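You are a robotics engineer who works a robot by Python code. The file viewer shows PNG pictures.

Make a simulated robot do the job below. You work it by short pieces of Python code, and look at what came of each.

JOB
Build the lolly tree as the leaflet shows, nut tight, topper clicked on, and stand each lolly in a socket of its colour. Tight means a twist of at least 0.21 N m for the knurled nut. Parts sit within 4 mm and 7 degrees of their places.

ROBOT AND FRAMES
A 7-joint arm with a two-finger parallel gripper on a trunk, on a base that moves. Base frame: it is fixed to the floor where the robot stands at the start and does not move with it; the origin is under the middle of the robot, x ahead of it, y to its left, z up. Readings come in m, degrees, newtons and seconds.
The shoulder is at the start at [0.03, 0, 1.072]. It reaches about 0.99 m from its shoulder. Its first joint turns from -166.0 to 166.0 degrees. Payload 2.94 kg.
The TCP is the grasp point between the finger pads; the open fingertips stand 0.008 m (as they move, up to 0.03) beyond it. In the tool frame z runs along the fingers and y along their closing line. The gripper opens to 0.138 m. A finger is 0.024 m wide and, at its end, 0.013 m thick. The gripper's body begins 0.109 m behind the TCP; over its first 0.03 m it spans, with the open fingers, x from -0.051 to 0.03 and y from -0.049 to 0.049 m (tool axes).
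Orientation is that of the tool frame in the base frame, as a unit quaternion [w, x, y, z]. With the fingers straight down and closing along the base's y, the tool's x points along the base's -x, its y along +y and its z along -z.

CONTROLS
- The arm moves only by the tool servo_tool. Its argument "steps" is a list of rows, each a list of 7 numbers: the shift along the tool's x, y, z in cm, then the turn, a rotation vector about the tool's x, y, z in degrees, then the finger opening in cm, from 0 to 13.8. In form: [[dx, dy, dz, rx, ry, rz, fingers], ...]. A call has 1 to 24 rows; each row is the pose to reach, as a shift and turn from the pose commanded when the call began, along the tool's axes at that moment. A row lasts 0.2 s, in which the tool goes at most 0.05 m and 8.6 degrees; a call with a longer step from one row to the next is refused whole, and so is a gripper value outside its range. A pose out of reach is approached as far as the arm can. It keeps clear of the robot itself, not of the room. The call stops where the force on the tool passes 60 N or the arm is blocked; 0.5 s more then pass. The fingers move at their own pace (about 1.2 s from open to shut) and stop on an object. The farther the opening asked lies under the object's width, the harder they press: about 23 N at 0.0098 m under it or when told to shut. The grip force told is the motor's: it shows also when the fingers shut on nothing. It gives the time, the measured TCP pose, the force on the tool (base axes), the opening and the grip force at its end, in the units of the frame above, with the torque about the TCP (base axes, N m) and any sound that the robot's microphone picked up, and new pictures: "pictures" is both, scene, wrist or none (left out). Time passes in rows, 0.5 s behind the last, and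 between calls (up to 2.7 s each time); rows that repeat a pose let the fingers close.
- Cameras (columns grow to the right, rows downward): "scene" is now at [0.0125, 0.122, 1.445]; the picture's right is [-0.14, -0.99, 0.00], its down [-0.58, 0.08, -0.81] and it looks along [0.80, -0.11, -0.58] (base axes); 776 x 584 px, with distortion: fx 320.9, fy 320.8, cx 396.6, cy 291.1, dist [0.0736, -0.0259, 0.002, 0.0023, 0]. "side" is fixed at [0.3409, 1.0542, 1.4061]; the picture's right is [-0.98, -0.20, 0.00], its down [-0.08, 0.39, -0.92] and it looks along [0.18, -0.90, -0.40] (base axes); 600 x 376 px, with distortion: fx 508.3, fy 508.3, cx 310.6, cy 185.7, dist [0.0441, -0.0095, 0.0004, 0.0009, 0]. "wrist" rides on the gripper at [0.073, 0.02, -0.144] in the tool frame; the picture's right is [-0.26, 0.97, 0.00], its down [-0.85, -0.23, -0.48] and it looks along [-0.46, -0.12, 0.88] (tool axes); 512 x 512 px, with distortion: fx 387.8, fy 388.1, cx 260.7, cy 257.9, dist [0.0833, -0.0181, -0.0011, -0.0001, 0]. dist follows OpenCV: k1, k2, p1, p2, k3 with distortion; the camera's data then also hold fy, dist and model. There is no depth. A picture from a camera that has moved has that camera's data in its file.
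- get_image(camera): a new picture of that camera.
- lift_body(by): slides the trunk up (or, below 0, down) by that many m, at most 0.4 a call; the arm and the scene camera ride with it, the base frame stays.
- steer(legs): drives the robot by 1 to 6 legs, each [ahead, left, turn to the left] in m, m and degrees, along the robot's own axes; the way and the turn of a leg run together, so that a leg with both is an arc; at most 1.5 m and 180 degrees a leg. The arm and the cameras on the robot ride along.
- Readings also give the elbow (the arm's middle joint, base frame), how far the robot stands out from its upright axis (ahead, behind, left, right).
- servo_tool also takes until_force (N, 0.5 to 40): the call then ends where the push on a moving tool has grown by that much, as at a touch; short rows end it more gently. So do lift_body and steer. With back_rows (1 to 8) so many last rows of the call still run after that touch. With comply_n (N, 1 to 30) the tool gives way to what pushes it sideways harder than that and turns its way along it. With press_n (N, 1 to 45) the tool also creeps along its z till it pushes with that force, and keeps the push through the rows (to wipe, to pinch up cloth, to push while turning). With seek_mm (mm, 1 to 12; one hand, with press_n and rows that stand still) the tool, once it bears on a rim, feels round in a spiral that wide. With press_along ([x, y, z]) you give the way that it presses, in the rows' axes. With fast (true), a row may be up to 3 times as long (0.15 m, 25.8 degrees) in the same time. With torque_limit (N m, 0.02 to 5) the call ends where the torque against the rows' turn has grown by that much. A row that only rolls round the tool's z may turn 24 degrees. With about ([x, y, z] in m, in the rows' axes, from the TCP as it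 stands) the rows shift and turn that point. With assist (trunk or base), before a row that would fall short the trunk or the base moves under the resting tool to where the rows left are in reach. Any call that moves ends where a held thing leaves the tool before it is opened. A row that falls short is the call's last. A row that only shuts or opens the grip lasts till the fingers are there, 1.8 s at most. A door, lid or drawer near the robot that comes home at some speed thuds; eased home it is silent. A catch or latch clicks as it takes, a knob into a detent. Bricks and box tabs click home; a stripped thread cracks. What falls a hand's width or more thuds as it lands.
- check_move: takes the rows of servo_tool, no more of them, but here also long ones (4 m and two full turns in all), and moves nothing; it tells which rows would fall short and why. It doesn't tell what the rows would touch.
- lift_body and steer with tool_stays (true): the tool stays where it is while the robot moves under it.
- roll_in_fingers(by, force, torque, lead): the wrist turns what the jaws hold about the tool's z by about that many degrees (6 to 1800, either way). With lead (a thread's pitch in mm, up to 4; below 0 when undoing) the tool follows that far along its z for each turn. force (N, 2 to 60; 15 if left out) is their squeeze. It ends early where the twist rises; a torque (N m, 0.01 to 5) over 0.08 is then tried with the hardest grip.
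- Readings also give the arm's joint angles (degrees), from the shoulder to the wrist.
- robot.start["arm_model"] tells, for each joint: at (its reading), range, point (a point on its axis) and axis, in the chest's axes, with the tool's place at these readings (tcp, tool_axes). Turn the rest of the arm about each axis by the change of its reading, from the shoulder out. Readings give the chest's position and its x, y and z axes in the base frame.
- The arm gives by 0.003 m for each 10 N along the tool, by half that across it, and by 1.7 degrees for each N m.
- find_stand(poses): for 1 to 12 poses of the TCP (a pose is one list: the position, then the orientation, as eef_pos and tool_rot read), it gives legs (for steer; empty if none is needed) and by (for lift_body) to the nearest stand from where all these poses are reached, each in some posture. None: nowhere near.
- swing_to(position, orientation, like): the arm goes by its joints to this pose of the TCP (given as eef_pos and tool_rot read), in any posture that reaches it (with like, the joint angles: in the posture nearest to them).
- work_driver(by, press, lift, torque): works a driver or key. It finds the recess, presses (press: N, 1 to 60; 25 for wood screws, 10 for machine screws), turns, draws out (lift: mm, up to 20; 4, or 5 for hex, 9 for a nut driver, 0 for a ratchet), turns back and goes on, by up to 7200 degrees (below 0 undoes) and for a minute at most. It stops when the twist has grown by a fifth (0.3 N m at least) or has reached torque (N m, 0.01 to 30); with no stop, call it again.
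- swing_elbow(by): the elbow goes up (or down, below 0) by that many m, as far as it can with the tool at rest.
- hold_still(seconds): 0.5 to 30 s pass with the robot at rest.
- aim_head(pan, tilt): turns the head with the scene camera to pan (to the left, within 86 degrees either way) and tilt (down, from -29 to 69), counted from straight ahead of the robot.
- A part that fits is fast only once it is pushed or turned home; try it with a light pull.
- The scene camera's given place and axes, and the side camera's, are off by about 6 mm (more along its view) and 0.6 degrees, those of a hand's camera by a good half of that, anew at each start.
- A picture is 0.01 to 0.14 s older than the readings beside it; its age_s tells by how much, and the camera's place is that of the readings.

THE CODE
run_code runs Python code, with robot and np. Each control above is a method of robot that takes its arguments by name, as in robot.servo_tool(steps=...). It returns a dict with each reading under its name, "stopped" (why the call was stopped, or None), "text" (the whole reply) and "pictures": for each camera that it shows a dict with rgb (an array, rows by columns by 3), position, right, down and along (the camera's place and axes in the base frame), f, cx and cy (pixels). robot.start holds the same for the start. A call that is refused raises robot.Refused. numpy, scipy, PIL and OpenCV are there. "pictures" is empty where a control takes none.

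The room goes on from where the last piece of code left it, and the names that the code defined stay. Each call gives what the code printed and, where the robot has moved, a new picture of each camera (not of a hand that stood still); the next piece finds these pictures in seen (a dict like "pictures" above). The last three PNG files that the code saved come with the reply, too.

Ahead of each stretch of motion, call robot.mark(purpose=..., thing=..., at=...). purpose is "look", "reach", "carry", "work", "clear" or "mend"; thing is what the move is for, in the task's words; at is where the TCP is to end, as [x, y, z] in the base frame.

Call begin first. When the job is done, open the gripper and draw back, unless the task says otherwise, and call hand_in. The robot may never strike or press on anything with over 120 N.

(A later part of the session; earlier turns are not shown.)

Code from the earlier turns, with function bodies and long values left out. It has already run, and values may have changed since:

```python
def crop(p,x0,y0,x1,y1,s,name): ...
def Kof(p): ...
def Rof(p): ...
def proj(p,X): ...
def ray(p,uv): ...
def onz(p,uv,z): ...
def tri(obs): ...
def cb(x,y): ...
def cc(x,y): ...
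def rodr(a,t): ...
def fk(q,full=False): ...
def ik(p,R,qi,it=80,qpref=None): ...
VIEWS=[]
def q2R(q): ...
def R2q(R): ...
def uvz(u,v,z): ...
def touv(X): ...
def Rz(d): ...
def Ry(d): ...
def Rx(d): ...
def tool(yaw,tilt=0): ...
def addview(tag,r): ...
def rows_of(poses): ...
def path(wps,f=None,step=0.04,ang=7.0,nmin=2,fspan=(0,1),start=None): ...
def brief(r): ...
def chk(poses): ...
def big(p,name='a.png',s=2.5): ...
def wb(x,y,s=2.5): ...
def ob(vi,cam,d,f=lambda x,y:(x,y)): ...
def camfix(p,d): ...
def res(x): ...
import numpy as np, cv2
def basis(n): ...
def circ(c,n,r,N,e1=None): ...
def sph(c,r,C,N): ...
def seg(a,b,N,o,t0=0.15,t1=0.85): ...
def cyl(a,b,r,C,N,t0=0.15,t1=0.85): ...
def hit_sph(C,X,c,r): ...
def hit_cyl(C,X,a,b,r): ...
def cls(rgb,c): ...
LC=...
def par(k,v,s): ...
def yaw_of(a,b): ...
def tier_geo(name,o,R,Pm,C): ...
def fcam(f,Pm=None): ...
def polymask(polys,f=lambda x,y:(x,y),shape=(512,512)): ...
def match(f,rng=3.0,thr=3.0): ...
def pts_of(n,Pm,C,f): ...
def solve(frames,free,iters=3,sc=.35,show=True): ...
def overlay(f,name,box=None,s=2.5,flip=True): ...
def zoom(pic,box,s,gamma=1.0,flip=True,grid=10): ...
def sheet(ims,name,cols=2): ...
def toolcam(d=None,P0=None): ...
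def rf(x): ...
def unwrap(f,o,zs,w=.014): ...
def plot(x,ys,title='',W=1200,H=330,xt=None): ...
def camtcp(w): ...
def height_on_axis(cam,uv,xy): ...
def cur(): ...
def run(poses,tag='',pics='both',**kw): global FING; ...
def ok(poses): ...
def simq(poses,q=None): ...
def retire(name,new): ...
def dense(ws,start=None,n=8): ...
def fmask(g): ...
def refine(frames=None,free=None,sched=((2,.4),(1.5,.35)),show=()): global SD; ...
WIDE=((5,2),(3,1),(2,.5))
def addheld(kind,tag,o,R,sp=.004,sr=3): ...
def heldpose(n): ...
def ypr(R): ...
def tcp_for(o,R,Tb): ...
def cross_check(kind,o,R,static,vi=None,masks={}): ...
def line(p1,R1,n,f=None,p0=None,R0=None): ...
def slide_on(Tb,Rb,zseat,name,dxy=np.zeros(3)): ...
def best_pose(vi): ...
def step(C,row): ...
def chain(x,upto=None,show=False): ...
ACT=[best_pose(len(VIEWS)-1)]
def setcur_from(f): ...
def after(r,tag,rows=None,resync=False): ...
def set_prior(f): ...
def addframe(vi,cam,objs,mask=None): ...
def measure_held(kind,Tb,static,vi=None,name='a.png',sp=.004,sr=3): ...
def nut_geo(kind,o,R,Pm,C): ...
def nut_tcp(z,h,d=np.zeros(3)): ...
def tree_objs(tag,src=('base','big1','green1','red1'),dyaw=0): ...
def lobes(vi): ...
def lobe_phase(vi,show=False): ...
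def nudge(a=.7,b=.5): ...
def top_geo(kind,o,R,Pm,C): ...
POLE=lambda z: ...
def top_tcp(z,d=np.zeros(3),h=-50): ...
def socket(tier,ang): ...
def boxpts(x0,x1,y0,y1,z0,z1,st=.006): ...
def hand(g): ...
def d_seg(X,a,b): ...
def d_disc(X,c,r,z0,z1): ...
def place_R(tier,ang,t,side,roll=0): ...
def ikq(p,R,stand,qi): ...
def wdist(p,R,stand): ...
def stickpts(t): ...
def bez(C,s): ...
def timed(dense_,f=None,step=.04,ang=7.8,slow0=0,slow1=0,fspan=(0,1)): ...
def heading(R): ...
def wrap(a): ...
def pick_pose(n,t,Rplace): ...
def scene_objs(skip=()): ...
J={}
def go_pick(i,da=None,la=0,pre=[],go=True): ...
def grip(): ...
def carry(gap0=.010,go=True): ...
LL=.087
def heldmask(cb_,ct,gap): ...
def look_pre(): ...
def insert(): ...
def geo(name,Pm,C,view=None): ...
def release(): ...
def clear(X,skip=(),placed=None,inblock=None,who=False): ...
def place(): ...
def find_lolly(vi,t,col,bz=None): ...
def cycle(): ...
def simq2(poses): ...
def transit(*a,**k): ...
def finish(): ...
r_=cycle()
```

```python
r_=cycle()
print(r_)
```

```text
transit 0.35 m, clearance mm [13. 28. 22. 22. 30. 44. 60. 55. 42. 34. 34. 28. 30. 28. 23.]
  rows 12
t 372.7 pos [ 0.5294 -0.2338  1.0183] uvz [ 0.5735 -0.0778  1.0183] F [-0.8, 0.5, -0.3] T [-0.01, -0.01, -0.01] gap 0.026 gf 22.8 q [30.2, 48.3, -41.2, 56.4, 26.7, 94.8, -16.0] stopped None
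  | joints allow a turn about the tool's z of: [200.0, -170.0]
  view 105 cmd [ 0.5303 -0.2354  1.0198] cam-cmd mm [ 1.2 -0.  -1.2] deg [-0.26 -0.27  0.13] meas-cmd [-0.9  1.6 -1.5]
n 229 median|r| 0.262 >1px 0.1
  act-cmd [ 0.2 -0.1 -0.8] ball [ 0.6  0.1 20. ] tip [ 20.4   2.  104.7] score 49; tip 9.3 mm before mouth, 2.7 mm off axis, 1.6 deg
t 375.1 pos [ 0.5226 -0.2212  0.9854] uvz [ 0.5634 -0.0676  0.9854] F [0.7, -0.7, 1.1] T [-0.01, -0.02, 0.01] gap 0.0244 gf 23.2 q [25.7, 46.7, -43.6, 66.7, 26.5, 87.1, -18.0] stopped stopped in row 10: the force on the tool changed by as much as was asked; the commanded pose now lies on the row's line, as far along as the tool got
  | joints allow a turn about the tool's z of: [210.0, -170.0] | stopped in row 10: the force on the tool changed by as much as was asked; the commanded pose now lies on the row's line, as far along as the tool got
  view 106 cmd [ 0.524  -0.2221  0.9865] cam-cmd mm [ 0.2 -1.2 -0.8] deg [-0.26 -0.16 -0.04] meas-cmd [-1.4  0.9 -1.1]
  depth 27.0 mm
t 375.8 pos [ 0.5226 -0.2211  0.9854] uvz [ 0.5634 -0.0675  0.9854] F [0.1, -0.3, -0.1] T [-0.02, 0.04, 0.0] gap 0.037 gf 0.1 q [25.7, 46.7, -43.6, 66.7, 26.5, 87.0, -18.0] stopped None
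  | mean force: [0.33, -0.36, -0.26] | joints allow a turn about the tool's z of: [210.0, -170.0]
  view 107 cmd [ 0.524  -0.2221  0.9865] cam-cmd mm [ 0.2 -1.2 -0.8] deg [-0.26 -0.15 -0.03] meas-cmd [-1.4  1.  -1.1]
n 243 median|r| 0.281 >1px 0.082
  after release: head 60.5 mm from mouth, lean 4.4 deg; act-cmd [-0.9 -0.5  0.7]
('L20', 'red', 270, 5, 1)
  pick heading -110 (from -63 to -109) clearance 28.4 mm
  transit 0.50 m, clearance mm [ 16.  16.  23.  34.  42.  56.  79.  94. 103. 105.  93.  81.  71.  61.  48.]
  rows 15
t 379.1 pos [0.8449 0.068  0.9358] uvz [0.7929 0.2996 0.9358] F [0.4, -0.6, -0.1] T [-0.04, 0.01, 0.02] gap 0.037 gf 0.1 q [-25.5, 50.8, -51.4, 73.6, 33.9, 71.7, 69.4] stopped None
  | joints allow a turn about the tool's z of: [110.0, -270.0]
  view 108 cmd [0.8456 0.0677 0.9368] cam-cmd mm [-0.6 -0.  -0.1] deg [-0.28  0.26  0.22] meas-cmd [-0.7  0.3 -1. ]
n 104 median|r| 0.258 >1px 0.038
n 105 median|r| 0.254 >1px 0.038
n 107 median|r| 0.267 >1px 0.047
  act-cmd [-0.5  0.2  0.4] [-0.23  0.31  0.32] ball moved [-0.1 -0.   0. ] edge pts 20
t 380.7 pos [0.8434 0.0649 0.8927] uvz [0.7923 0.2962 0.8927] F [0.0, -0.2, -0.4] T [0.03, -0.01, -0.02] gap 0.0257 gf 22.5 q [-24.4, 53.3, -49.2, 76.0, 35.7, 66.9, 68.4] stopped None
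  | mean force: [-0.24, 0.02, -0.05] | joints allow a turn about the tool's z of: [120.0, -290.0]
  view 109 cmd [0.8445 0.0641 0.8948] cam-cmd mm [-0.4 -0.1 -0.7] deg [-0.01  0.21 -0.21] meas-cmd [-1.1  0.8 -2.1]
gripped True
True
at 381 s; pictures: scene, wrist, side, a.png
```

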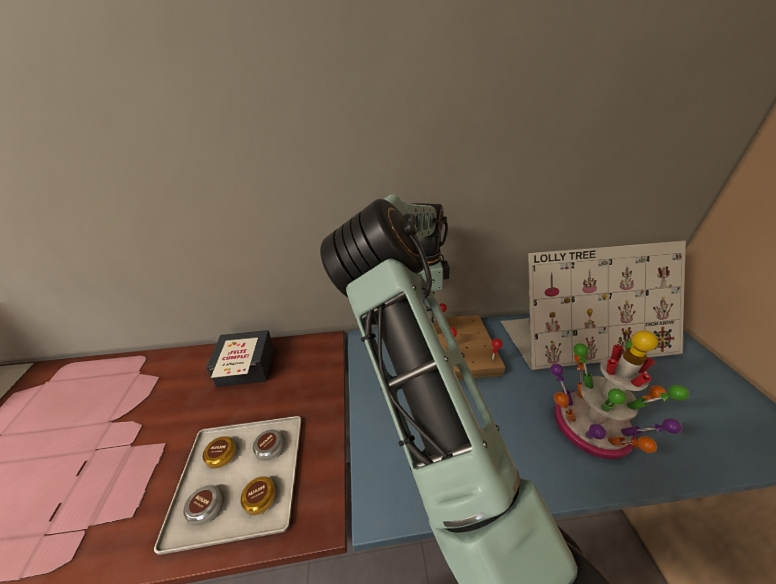

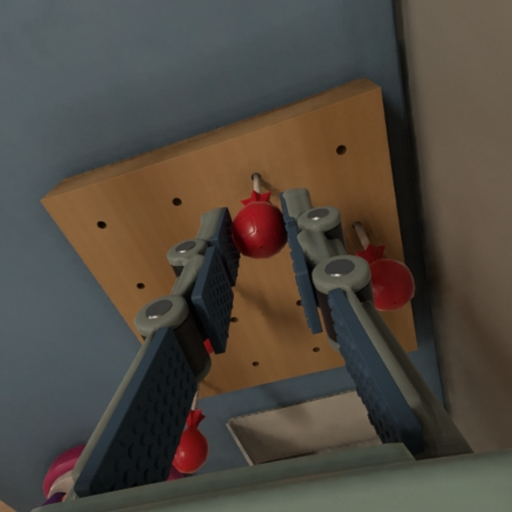

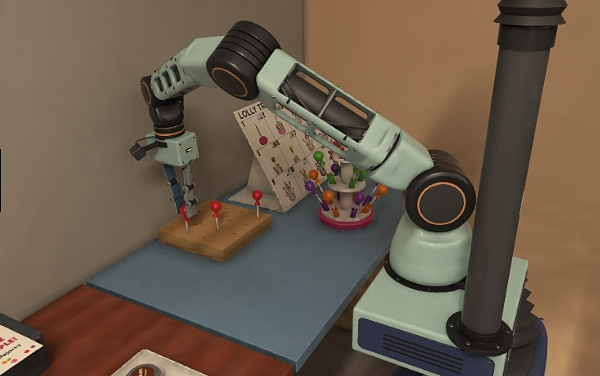

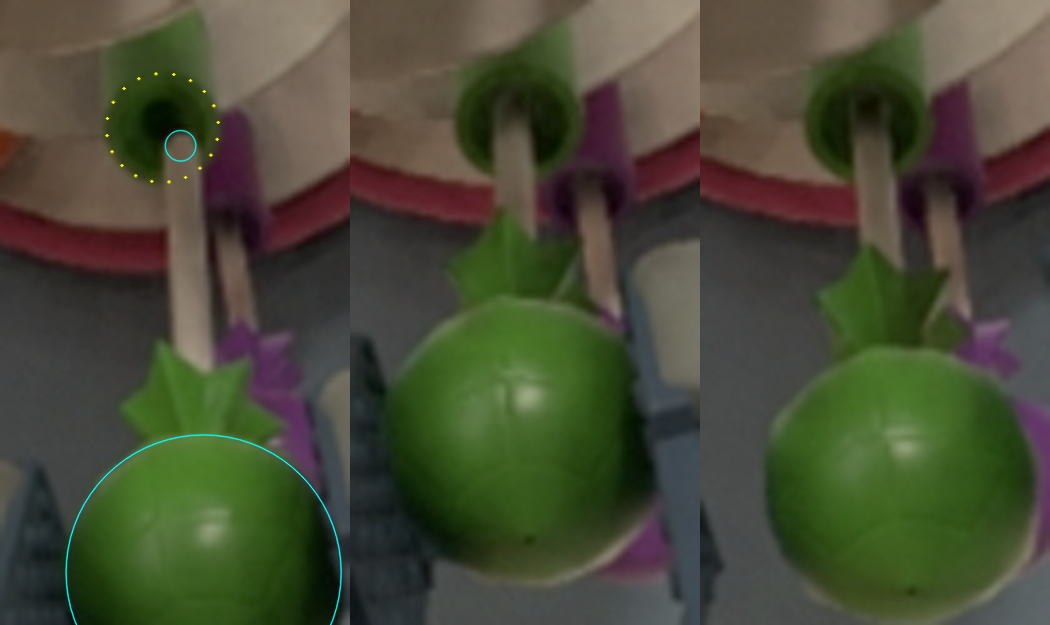

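```python
carry(go=False)
print(simq2(J['pp']))
print(ok(J['pp']))
for p in J['pp']: print(np.round(p[0],3), np.round(p[1][:,2],2))
```

```text
transit 0.59 m, clearance mm [13. 36. 29. 34. 57. 69. 70. 66. 70. 86. 78. 60. 49. 26. 20.]
  rows 18
NOT RUN
[[-25.  52. -50.  75.  35.  69.  69.   0. 604.]
 [-24.  50. -51.  74.  34.  72.  69.   0. 609.]
 [-21.  48. -51.  72.  33.  74.  66.   0. 613.]
 [-18.  47. -52.  71.  33.  77.  63.   0. 617.]
 [-14.  45. -52.  70.  33.  80.  59.   0. 622.]
 [-10.  44. -52.  68.  33.  82.  56.   0. 627.]
 [ -5.  43. -52.  66.  33.  85.  53.   0. 632.]
 [ -1.  42. -52.  64.  33.  88.  50.   0. 638.]
 [  4.  42. -51.  62.  34.  91.  46.   0. 643.]
 [  8.  41. -51.  60.  34.  94.  43.   0. 648.]
 [ 13.  41. -51.  59.  34.  97.  39.   0. 652.]
 [ 18.  41. -51.  57.  35.  99.  35.   0. 656.]
 [ 22.  41. -51.  56.  35. 101.  31.   0. 658.]
 [ 26.  41. -50.  56.  35. 103.  27.   0. 659.]
 [ 30.  41. -50.  56.  35. 104.  23.   0. 658.]
 [ 32.  41. -50.  57.  34. 104.  21.   0. 656.]
 [ 33.  40. -51.  59.  34. 103.  19.   0. 652.]
 [ 32.  40. -51.  61.  33. 102.  19.   0. 646.]]
True
[0.845 0.064 0.914] [-0.03 -0.08 -1.  ]
[0.843 0.059 0.94 ] [-0.03 -0.08 -1.  ]
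[0.83  0.033 0.963] [-0.03 -0.07 -1.  ]
[0.815 0.006 0.986] [-0.02 -0.05 -1.  ]
[ 0.797 -0.02   1.007] [-0.01 -0.03 -1.  ]
[ 0.777 -0.046  1.026] [-0.   -0.01 -1.  ]
[ 0.754 -0.071  1.045] [ 0.    0.01 -1.  ]
[ 0.73  -0.095  1.061] [ 0.01  0.03 -1.  ]
[ 0.703 -0.118  1.076] [ 0.02  0.06 -1.  ]
[ 0.674 -0.139  1.089] [ 0.03  0.08 -1.  ]
[ 0.643 -0.159  1.1  ] [ 0.03  0.1  -0.99]
[ 0.61  -0.177  1.108] [ 0.04  0.12 -0.99]
[ 0.576 -0.192  1.113] [ 0.05  0.14 -0.99]
[ 0.54  -0.205  1.115] [ 0.05  0.16 -0.99]
[ 0.507 -0.214  1.114] [ 0.06  0.18 -0.98]
[ 0.485 -0.218  1.111] [ 0.06  0.19 -0.98]
[ 0.47  -0.22   1.108] [ 0.06  0.19 -0.98]
[ 0.47  -0.218  1.1  ] [ 0.06  0.19 -0.98]
at 381 s; pictures: scene, wrist, side
```

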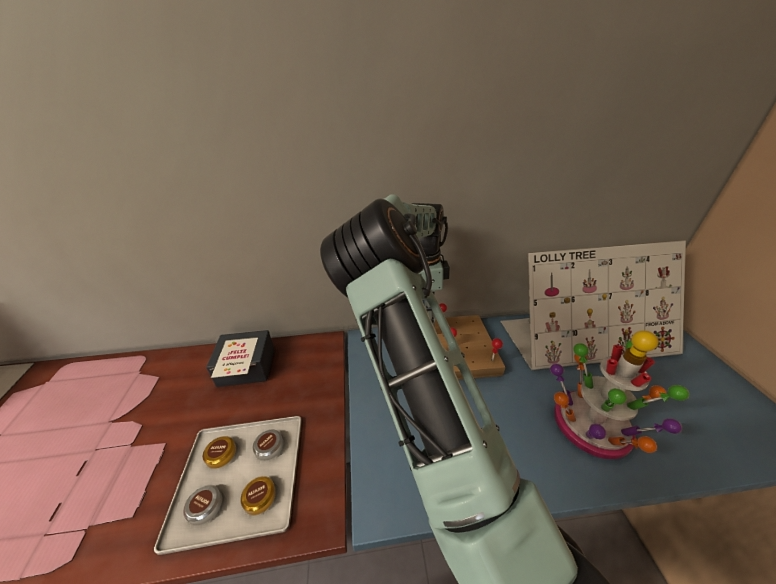

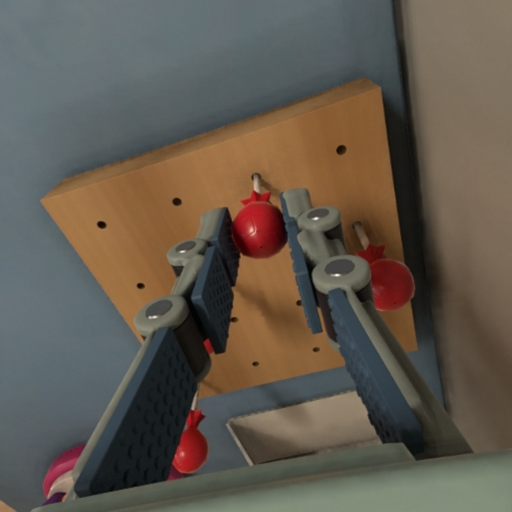

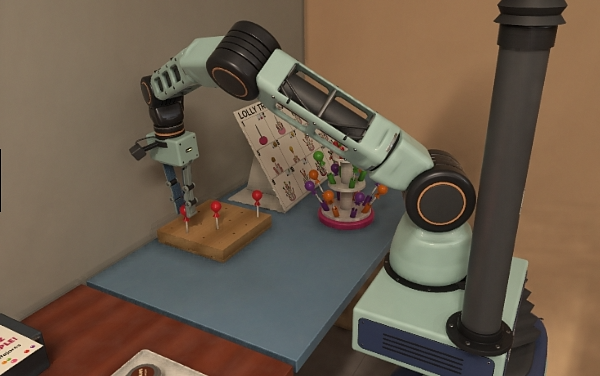

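```python
r_=cycle()
print(r_)
```

```text
transit 0.59 m, clearance mm [13. 36. 29. 34. 57. 69. 70. 66. 70. 86. 78. 60. 49. 26. 20.]
  rows 18
t 384.7 pos [ 0.4673 -0.2165  1.097 ] uvz [ 0.509  -0.0784  1.097 ] F [0.0, 0.2, -0.3] T [-0.03, 0.01, 0.02] gap 0.0257 gf 22.7 q [31.4, 39.9, -51.3, 62.1, 33.5, 101.1, 18.5] stopped None
  | joints allow a turn about the tool's z of: [160.0, -210.0]
  view 110 cmd [ 0.4696 -0.2176  1.1   ] cam-cmd mm [-1.6  1.4 -1. ] deg [-0.02  0.06 -0.18] meas-cmd [-2.3  1.1 -3. ]
n 365 median|r| 0.314 >1px 0.118
  act-cmd [-1.5  0.6 -1.6] ball [-0.   0.1 20. ] tip [ 10.5  -0.3 106.4] score 52; tip 8.5 mm before mouth, 3.3 mm off axis, 2.0 deg
t 387.3 pos [ 0.4738 -0.2049  1.0616] uvz [ 0.512  -0.0655  1.0616] F [-0.2, -0.6, 0.0] T [0.03, 0.05, 0.02] gap 0.0257 gf 22.5 q [26.4, 37.5, -51.7, 72.2, 32.1, 92.1, 17.7] stopped stopped in row 10: the force on the tool changed by as much as was asked; the commanded pose now lies on the row's line, as far along as the tool got
  | joints allow a turn about the tool's z of: [170.0, -210.0] | stopped in row 10: the force on the tool changed by as much as was asked; the commanded pose now lies on the row's line, as far along as the tool got
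  view 111 cmd [ 0.4749 -0.2068  1.0632] cam-cmd mm [-1.1  1.   0.2] deg [-0.09 -0.17 -0.04] meas-cmd [-1.1  1.9 -1.6]
  depth 30.1 mm
t 387.8 pos [ 0.4739 -0.2049  1.0616] uvz [ 0.5121 -0.0654  1.0616] F [-0.7, -0.2, 0.2] T [0.0, 0.01, -0.03] gap 0.0372 gf 0.1 q [26.4, 37.5, -51.7, 72.2, 32.1, 92.1, 17.7] stopped None
  | mean force: [-0.5, 0.11, 0.05] | joints allow a turn about the tool's z of: [170.0, -210.0]
  view 112 cmd [ 0.4749 -0.2068  1.0632] cam-cmd mm [-0.9  1.1  0.1] deg [-0.08 -0.17 -0.02] meas-cmd [-1.   1.9 -1.6]
n 352 median|r| 0.366 >1px 0.165
  after release: head 55.6 mm from mouth, lean 2.4 deg; act-cmd [-0.9 -0.2  0.7]
('L11', 'red', 90, 0, -1)
  pick heading -110 (from -109 to -109) clearance 49.4 mm
  transit 0.50 m, clearance mm [ 17.  20.  24.  31.  49.  72.  99. 118. 128. 126. 127. 130. 105.  78.  52.]
  rows 15
t 391.2 pos [0.7792 0.0313 0.9357] uvz [0.74   0.2462 0.9357] F [0.5, -0.6, 0.3] T [0.0, 0.04, 0.01] gap 0.0372 gf 0.0 q [-19.6, 42.4, -47.8, 85.6, 32.7, 66.9, 60.2] stopped None
  | joints allow a turn about the tool's z of: [130.0, -290.0]
  view 113 cmd [0.7807 0.0301 0.937 ] cam-cmd mm [-0.4  0.6  0.2] deg [-0.13  0.28 -0.2 ] meas-cmd [-1.5  1.2 -1.3]
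n 120 median|r| 0.385 >1px 0.117
n 118 median|r| 0.357 >1px 0.102
n 118 median|r| 0.346 >1px 0.102
  act-cmd [-1.1  0.4  0.6] [-0.11  0.24 -0.06] ball moved [-0.  -0.1  0.1] edge pts 22
t 393.1 pos [0.7819 0.0295 0.8926] uvz [0.7431 0.2452 0.8926] F [0.3, 0.2, 0.4] T [-0.01, -0.01, 0.02] gap 0.0254 gf 22.7 q [-18.3, 45.3, -45.3, 87.9, 35.1, 61.6, 58.5] stopped None
  | mean force: [-0.03, 0.28, 0.2] | joints allow a turn about the tool's z of: [130.0, -290.0]
  view 114 cmd [0.7813 0.0298 0.8948] cam-cmd mm [ 0.1 -0.3 -0.9] deg [-0.17 -0.16 -0.09] meas-cmd [ 0.6 -0.3 -2.2]
gripped True
True
at 393 s; pictures: scene, wrist, side, a.png
```

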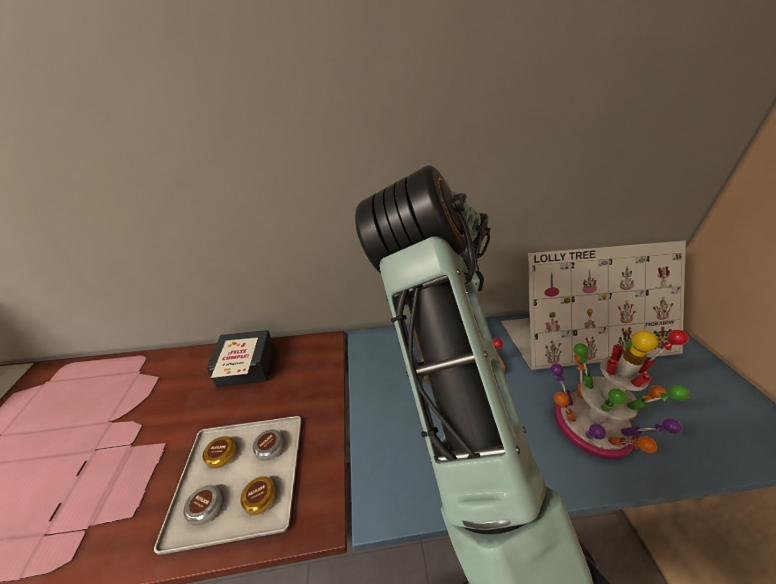

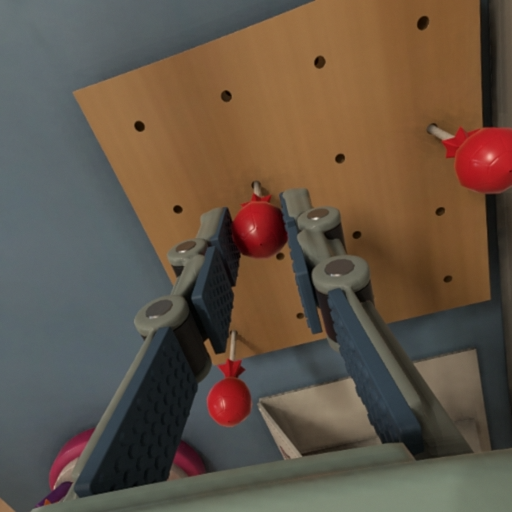

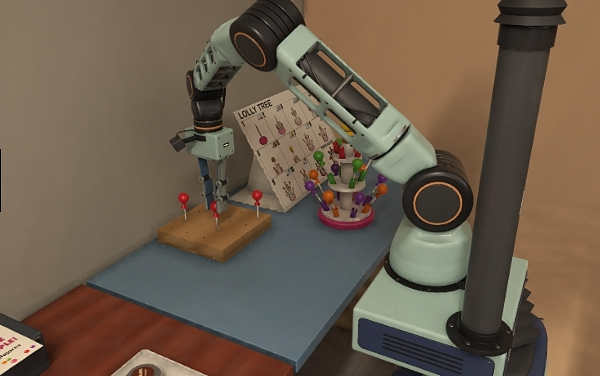

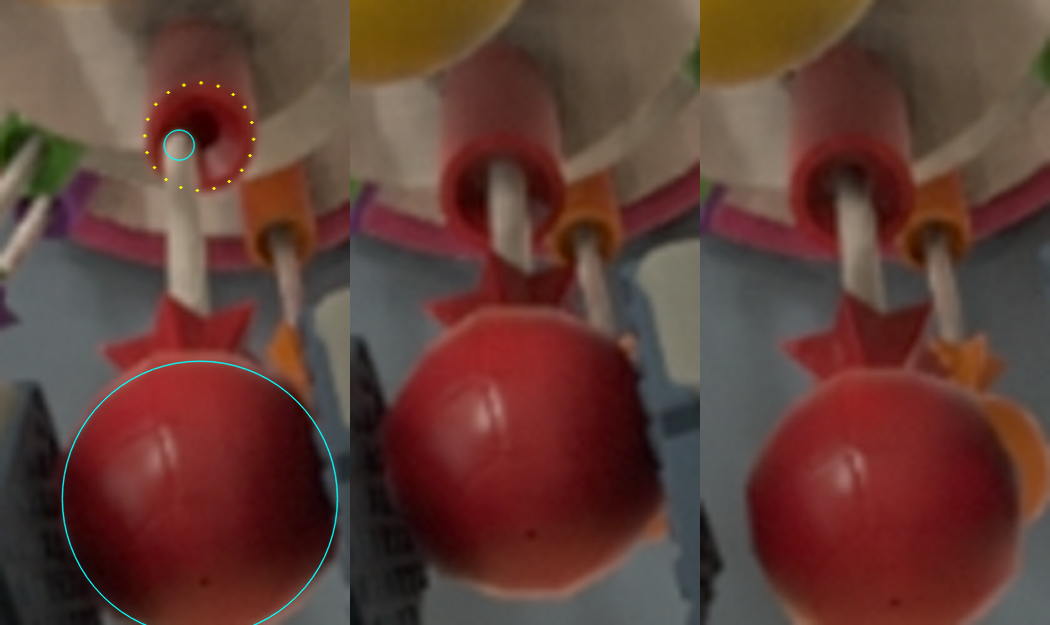

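```python
r_=cycle()
print(r_)
```

```text
transit 0.40 m, clearance mm [13. 32. 50. 51. 39. 37. 45. 61. 81. 87. 66. 46. 32. 28. 37.]
  rows 13
t 396.3 pos [ 0.5129 -0.0899  1.0962] uvz [0.5177 0.0559 1.0962] F [0.3, 0.0, 0.0] T [0.01, 0.02, 0.03] gap 0.0254 gf 22.6 q [-37.7, 6.2, -76.9, 105.5, -8.1, 63.6, 57.3] stopped None
  | joints allow a turn about the tool's z of: [180.0, -230.0]
  view 115 cmd [ 0.5135 -0.0896  1.0996] cam-cmd mm [ 0.3 -1.4 -1.4] deg [-0.16 -0.1  -0.14] meas-cmd [-0.6 -0.3 -3.4]
n 330 median|r| 0.254 >1px 0.136
  act-cmd [-0.2 -1.7 -0.4] ball [ 0.1  0.  20. ] tip [  3.   -4.4 106.8] score 24; tip 9.2 mm before mouth, 4.0 mm off axis, 3.3 deg
t 397.9 pos [ 0.5137 -0.0913  1.0851] uvz [0.5189 0.0547 1.0851] F [0.5, 1.0, 0.6] T [0.02, 0.04, -0.01] gap 0.0254 gf 22.9 q [-44.0, -1.4, -78.1, 110.2, -17.5, 59.1, 65.7] stopped stopped in row 5: the force on the tool changed by as much as was asked; the commanded pose now lies on the row's line, as far along as the tool got
  | joints allow a turn about the tool's z of: [180.0, -280.0] | stopped in row 5: the force on the tool changed by as much as was asked; the commanded pose now lies on the row's line, as far along as the tool got
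  view 116 cmd [ 0.5116 -0.0908  1.0866] cam-cmd mm [ 2.4  0.6 -1.1] deg [ 0.01 -0.3   0.2 ] meas-cmd [ 2.1 -0.5 -1.5]
  depth 3.9 mm
STOPPED before release
False
at 398 s; pictures: scene, wrist, side, a.png
```

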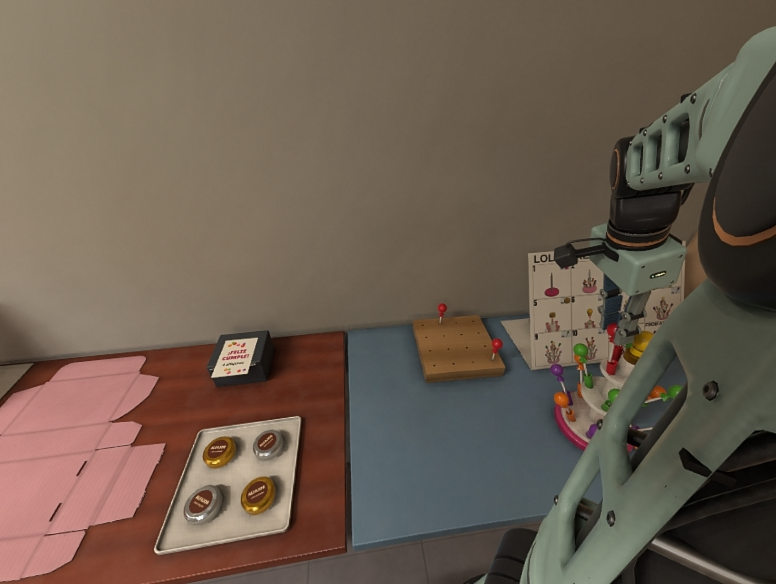

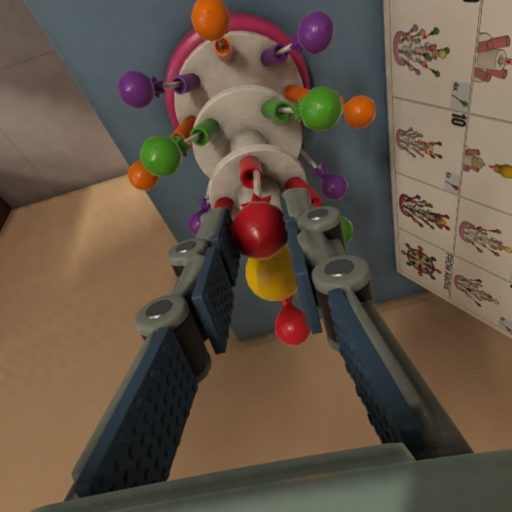

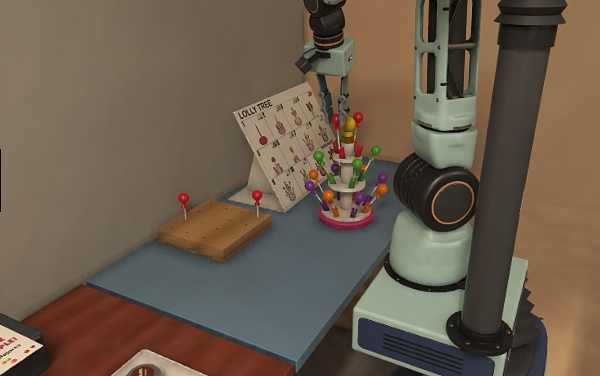

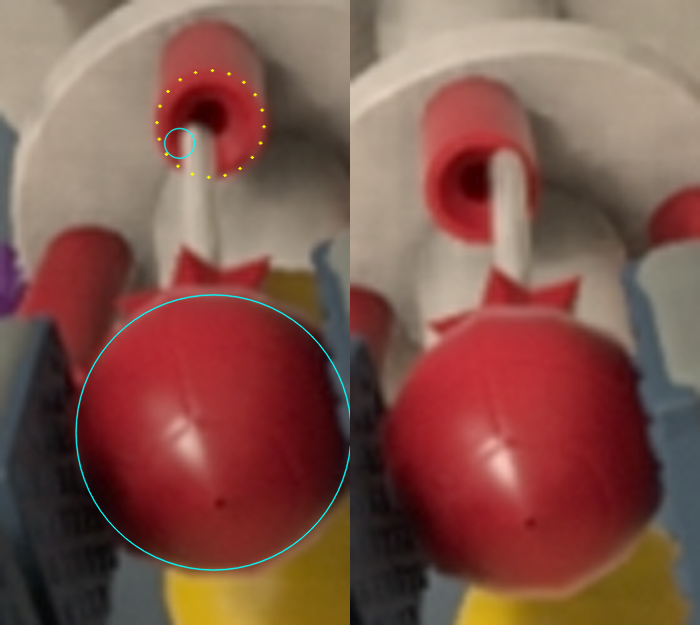

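```python
ims=[]
tc=toolcam()
for vi in (115,116):
    pic=VIEWS[vi]['pics']['wrist']
    ims.append(zoom(pic,(232,150,282,210),12,1.0,grid=5))
sheet(ims,'a.png')
print(proj(tc,np.array([J['tip'],J['b']])))
for vi in (115,116):
    o=find_lolly(vi,J['t'],LC[J['n']],J.get('bz'));print([np.round(x,4) for x in o])
```

```text
[[252.4165 172.1774]
 [259.1943 230.0116]]
[array([0.0001, 0.    , 0.02  ]), array([ 0.003 , -0.0044,  0.1068]), array([259.2292, 230.003 ]), array([252.4165, 172.1774]), np.float64(24.322), np.float64(27.5202), np.float64(2.977)]
[array([0.0002, 0.    , 0.02  ]), array([ 0.0023, -0.0029,  0.1069]), array([259.2292, 229.753 ]), array([254.8776, 172.4598]), np.float64(29.5916), np.float64(27.5202), np.float64(2.9774)]
at 398 s; pictures: a.png
```

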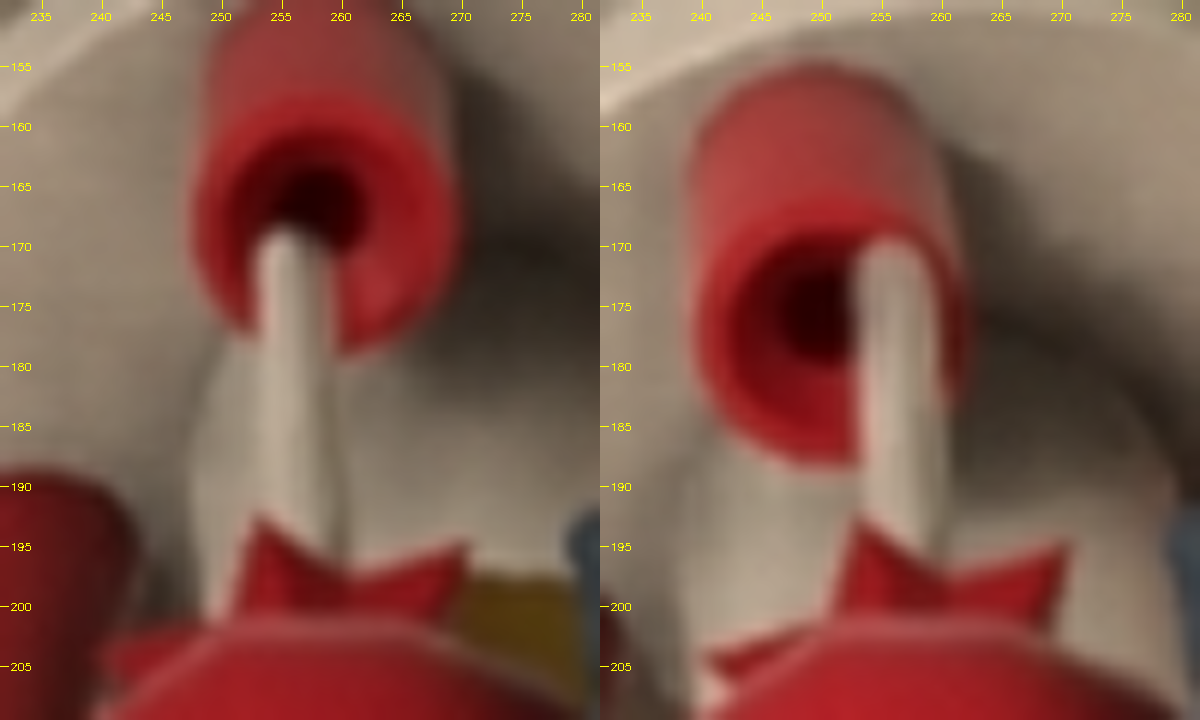

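```python
tc=toolcam();C=tc['position'];b=J['b'];ct=np.array([255.8,171.7])
d=ray(tc,ct);k=(b-C)@d;tip=C+d*(k+np.sqrt(LL**2-(np.sum((b-C)**2)-k*k)))
print(tip)
J['tip']=tip
m,ax=socket(J['tier'],J['ang'])
f=addframe(116,'wrist',scene_objs(),heldmask(np.array([259.2,229.8]),ct,.027));refine([f],[f['key']],WIDE+((1.5,.35),));setcur_from(f);pa,Ra=ACT[0]
T_=pa+Ra@tip-m;h=T_@ax;off=T_-h*ax;sd=Ra@(b-tip)/LL
print('h',h*1000,'off',off*1000,np.linalg.norm(off)*1000,'an',np.degrees(np.arccos(sd@ax)),'act-cmd',(pa-cur()[0])*1000)
print(proj(fcam(f),np.array([m])))
```

```text
[ 0.0027 -0.0022  0.1069]
n 320 median|r| 0.29 >1px 0.131
h -3.376196212093847 off [ 4.2784  0.2467 -0.4755] 4.311789374005307 an 1.6079499629215548 act-cmd [ 1.7351 -0.6653 -0.4616]
[[250.8294 177.4166]]
at 398 s; pictures: none, as the robot has not moved
```

```python
m,ax=socket(J['tier'],J['ang'])
robot.mark(purpose='mend',thing='red lolly',at=[float(x) for x in m+(0.107-0.028)*ax])
J['ims']=J['ims'][1:]
r_=finish()
print(r_)
```

```text
t 400.4 pos [ 0.5082 -0.097   1.0627] uvz [0.5152 0.0477 1.0627] F [1.2, 0.3, 1.4] T [0.01, -0.05, 0.0] gap 0.0254 gf 23.2 q [-36.4, 7.6, -76.8, 111.4, -7.7, 54.9, 56.9] stopped stopped in row 10: the force on the tool changed by as much as was asked; the commanded pose now lies on the row's line, as far along as the tool got
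  | joints allow a turn about the tool's z of: [180.0, -230.0] | stopped in row 10: the force on the tool changed by as much as was asked; the commanded pose now lies on the row's line, as far along as the tool got
  view 117 cmd [ 0.508  -0.0983  1.0643] cam-cmd mm [ 1.8  0.5 -1.1] deg [-0.33 -0.17  0.19] meas-cmd [ 0.2  1.3 -1.6]
  depth 27.1 mm
t 401.0 pos [ 0.5077 -0.0966  1.0625] uvz [0.5146 0.048  1.0625] F [0.3, -0.2, 0.0] T [0.0, 0.04, 0.0] gap 0.0372 gf 0.1 q [-36.6, 7.3, -76.9, 111.6, -8.0, 54.9, 57.1] stopped None
  | mean force: [0.46, 0.02, 0.14] | joints allow a turn about the tool's z of: [180.0, -230.0]
  view 118 cmd [ 0.508  -0.0983  1.0643] cam-cmd mm [ 1.4  0.9 -1.2] deg [-0.32 -0.17  0.19] meas-cmd [-0.3  1.7 -1.8]
n 362 median|r| 0.268 >1px 0.146
  after release: head 60.8 mm from mouth, lean 5.7 deg; act-cmd [ 0.2 -0.2 -1.1]
('L31', 'red', 0, 11, 1)
  pick heading -25 (from -109 to -19) clearance 12.3 mm
  transit 0.44 m, clearance mm [ 15.  15.  24.  44.  68.  93. 116. 134. 128. 115. 107.  96.  77.  59.  42.]
  rows 15
t 404.5 pos [0.8653 0.0047 0.9329] uvz [0.8301 0.2445 0.9329] F [0.5, 0.1, -0.8] T [-0.03, -0.03, 0.01] gap 0.0372 gf 0.1 q [-8.9, 43.3, -31.1, 76.7, 26.2, 55.6, -17.0] stopped None
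  | joints allow a turn about the tool's z of: [210.0, -200.0]
  view 119 cmd [0.8661 0.0047 0.9357] cam-cmd mm [-0.3 -1.3 -0.6] deg [-0.07 -0.14 -0.1 ] meas-cmd [-0.8 -0.  -2.8]
n 21 median|r| 0.279 >1px 0.143
n 21 median|r| 0.262 >1px 0.143
n 21 median|r| 0.248 >1px 0.143
  act-cmd [-0.3 -0.5 -0.4] [-0.04 -0.07 -0.06] ball moved [ 0. -0. -0.] edge pts 21
t 406.0 pos [0.8743 0.0006 0.8923] uvz [0.8398 0.243  0.8923] F [0.5, 0.4, 0.9] T [0.01, -0.01, -0.01] gap 0.0266 gf 23.2 q [-7.7, 47.3, -29.2, 76.1, 27.5, 52.0, -17.5] stopped None
  | mean force: [0.15, -0.27, 0.27] | joints allow a turn about the tool's z of: [210.0, -200.0]
  view 120 cmd [0.8735 0.0016 0.8946] cam-cmd mm [ 3.1  0.4 -1. ] deg [-0.08 -0.12 -0.2 ] meas-cmd [ 0.8 -1.  -2.3]
gripped True
True
at 406 s; pictures: scene, wrist, side, a.png
```

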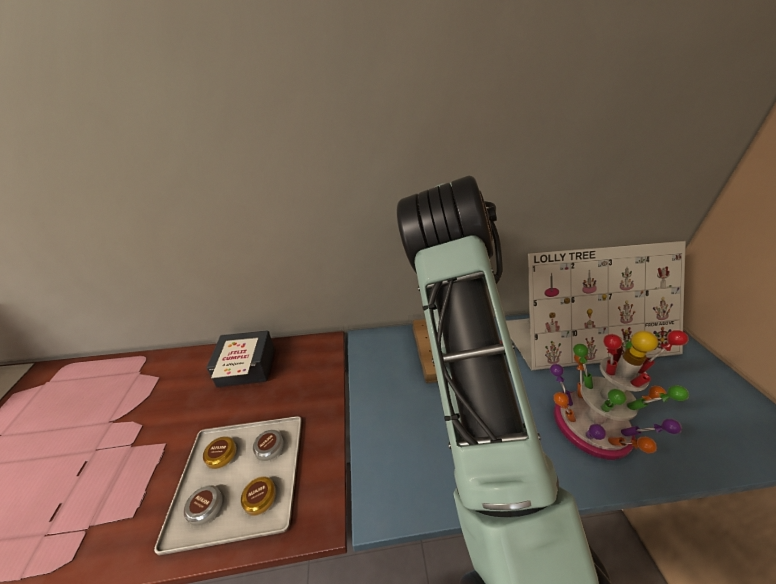

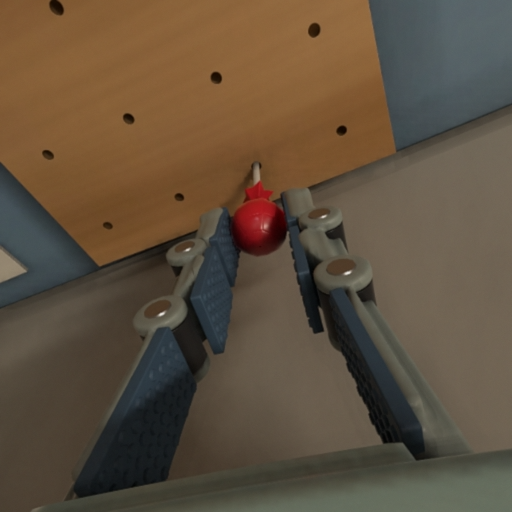

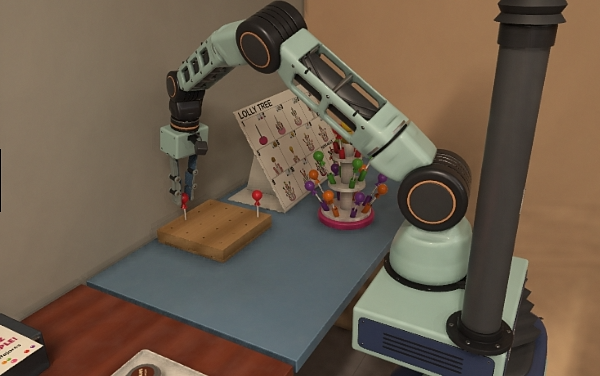

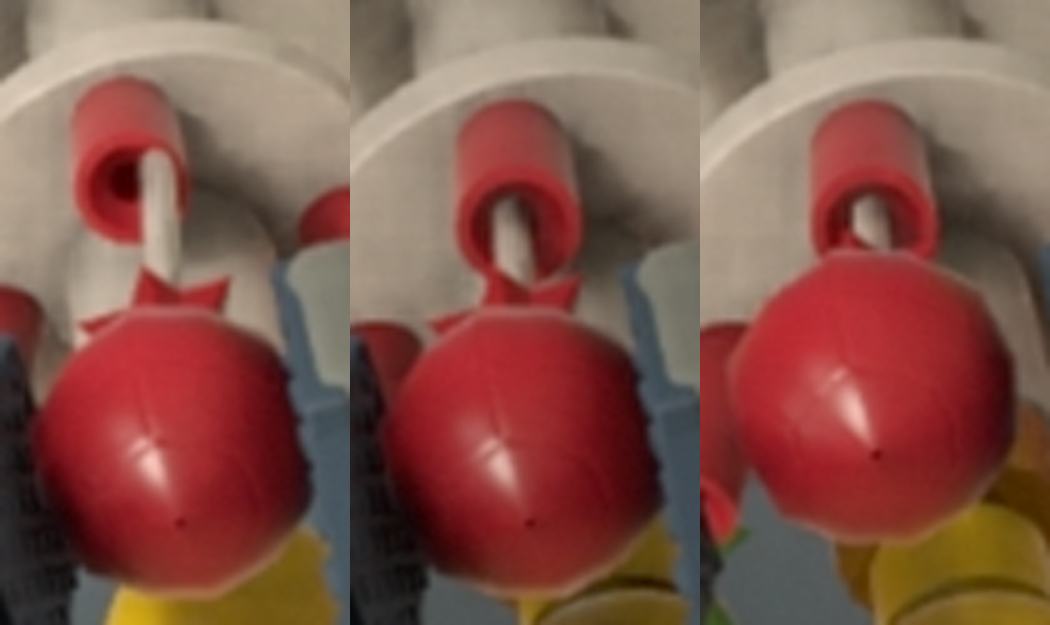

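```python
c_=carry()
if c_:
    l_=look_pre();sheet(J['ims'],'a.png');print(l_)
```

```text
transit 0.46 m, clearance mm [13. 26. 37. 49. 62. 67. 56. 57. 68. 78. 86. 61. 39. 28. 35.]
  rows 15
t 409.5 pos [ 0.5511 -0.1754  1.0983] uvz [ 0.5781 -0.0157  1.0983] F [-0.2, -0.9, -0.7] T [0.02, 0.02, 0.0] gap 0.0266 gf 22.9 q [19.9, 30.7, -37.0, 69.6, 13.7, 88.5, -51.1] stopped None
  | joints allow a turn about the tool's z of: [250.0, -130.0]
  view 121 cmd [ 0.5525 -0.1754  1.1003] cam-cmd mm [ 0.3  0.1 -1.1] deg [-0.22 -0.11 -0.16] meas-cmd [-1.4  0.  -2. ]
n 339 median|r| 0.384 >1px 0.156
  act-cmd [-0.2 -0.3 -0.7] ball [ 1.8  0.1 20. ] tip [ 18.4   2.1 105.4] score 55; tip 9.0 mm before mouth, 2.4 mm off axis, 1.4 deg
True
at 409 s; pictures: scene, wrist, side, a.png
```

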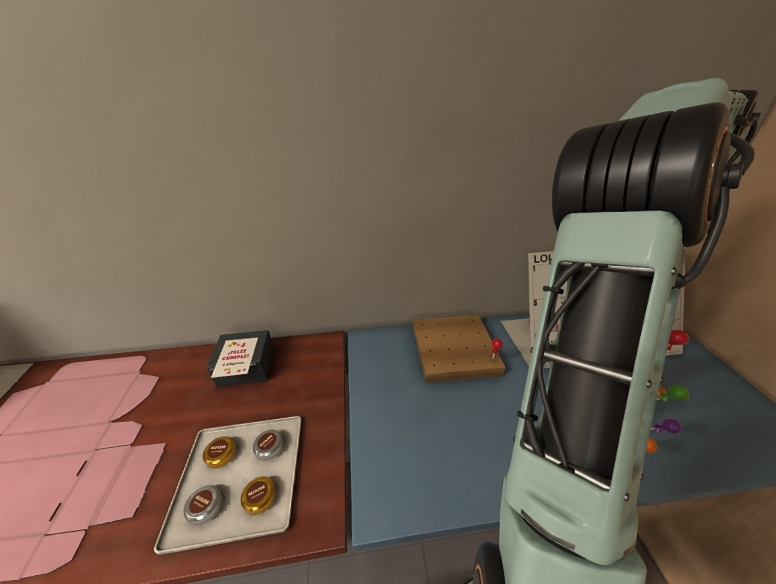

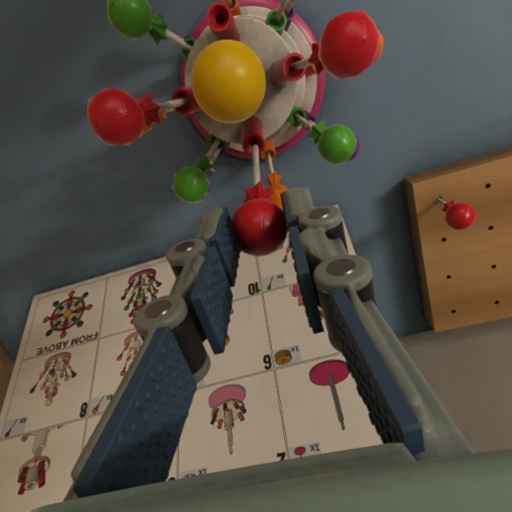

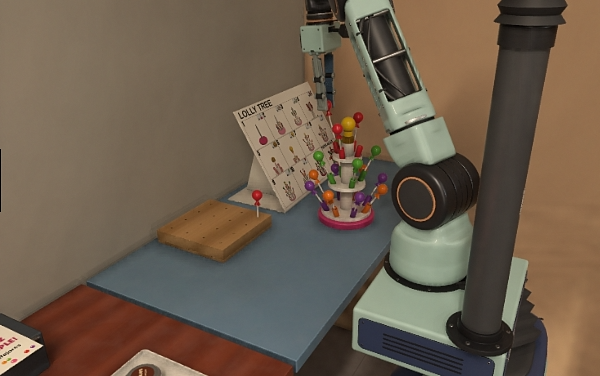

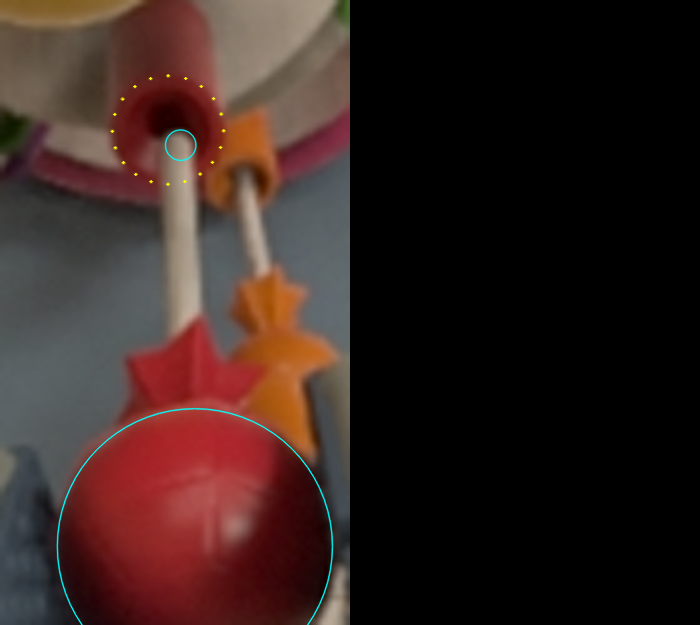

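```python
r_=finish()
print(r_)
if r_:
    carry(go=False);print(simq2(J['pp']))
```

```text
t 412.0 pos [ 0.543  -0.1707  1.0625] uvz [ 0.569  -0.0134  1.0625] F [0.4, -0.8, 0.1] T [0.04, 0.04, 0.02] gap 0.0266 gf 23.1 q [18.4, 29.4, -36.7, 77.4, 12.4, 81.1, -51.5] stopped stopped in row 10: the force on the tool changed by as much as was asked; the commanded pose now lies on the row's line, as far along as the tool got
  | joints allow a turn about the tool's z of: [250.0, -130.0] | stopped in row 10: the force on the tool changed by as much as was asked; the commanded pose now lies on the row's line, as far along as the tool got
  view 122 cmd [ 0.5444 -0.1718  1.0646] cam-cmd mm [1.  0.3 0.3] deg [ 0.17 -0.14 -0.04] meas-cmd [-1.4  1.1 -2.1]
  depth 27.8 mm
t 412.6 pos [ 0.5431 -0.1708  1.0624] uvz [ 0.5692 -0.0135  1.0624] F [0.1, -0.1, -0.4] T [-0.04, 0.02, -0.04] gap 0.0371 gf 0.0 q [18.4, 29.5, -36.7, 77.3, 12.4, 81.2, -51.5] stopped None
  | mean force: [-0.12, -0.24, -0.04] | joints allow a turn about the tool's z of: [250.0, -130.0]
  view 123 cmd [ 0.5444 -0.1718  1.0646] cam-cmd mm [1.  0.3 0.2] deg [ 0.23 -0.08 -0.06] meas-cmd [-1.3  1.  -2.2]
n 326 median|r| 0.456 >1px 0.242
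  after release: head 58.2 mm from mouth, lean 3.0 deg; act-cmd [ 0.5 -0.6 -0.1]
('L03', 'red', 180, 0, -1)
  pick heading -20 (from -19 to -19) clearance 60.4 mm
  transit 0.32 m, clearance mm [ 16.  19.  24.  34.  47.  61.  75.  89. 100. 101.  94.  88.  76.  59.  43.]
  rows 10
t 415.1 pos [ 0.7022 -0.0512  0.9344] uvz [0.6889 0.1455 0.9344] F [0.1, -0.7, -0.6] T [0.01, -0.02, 0.03] gap 0.0371 gf 0.1 q [1.3, 33.9, -30.5, 91.2, 18.9, 60.0, -33.0] stopped None
  | joints allow a turn about the tool's z of: [230.0, -190.0]
  view 124 cmd [ 0.703  -0.0497  0.9371] cam-cmd mm [ 0.9 -1.3 -1.8] deg [-0.14 -0.11 -0.07] meas-cmd [-0.8 -1.5 -2.7]
n 32 median|r| 0.401 >1px 0.156
n 33 median|r| 0.286 >1px 0.091
n 33 median|r| 0.243 >1px 0.121
  act-cmd [-0.7 -0.  -0.6] [-0.08  0.03 -0.04] ball moved [ 0. -0. -0.] edge pts 22
t 416.7 pos [ 0.703  -0.0496  0.8938] uvz [0.6892 0.1473 0.8938] F [0.5, -0.6, -0.6] T [0.04, -0.01, 0.0] gap 0.0264 gf 22.9 q [2.3, 36.8, -28.8, 93.4, 20.5, 55.0, -34.1] stopped None
  | mean force: [-0.27, 0.14, 0.05] | joints allow a turn about the tool's z of: [230.0, -190.0]
  view 125 cmd [ 0.7033 -0.0497  0.8954] cam-cmd mm [ 0.7 -0.3  0.7] deg [-0.15 -0.13 -0.11] meas-cmd [-0.3  0.1 -1.6]
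gripped True
True
  transit 0.46 m, clearance mm [13. 35. 55. 77. 84. 75. 68. 56. 45. 40. 44. 33. 28. 33. 28.]
  rows 14
NOT RUN
[[  2.  35. -29.  92.  20.  58. -34.   0. 541.]
 [  1.  32. -31.  92.  18.  61. -33.   0. 542.]
 [ -0.  26. -32.  97.  16.  60. -33.   0. 521.]
 [ -1.  19. -34. 102.  14.  60. -34.   0. 501.]
 [ -2.  12. -35. 105.  11.  61. -34.   0. 485.]
 [ -3.   5. -37. 108.   7.  62. -34.   0. 472.]
 [ -2.  -1. -38. 110.   4.  64. -34.   0. 465.]
 [ -1.  -6. -39. 110.   2.  66. -36.   0. 462.]
 [  1. -10. -42. 110.   1.  68. -41.   0. 465.]
 [  3. -10. -47. 108.   3.  69. -48.   0. 473.]
 [  4.  -6. -54. 106.   8.  69. -58.   0. 482.]
 [  5.  -1. -59. 105.  15.  68. -66.   0. 489.]
 [  7.   4. -61. 103.  19.  69. -71.   0. 494.]
 [  8.   5. -61. 104.  21.  68. -72.   0. 491.]]
at 417 s; pictures: scene, wrist, side, a.png
```

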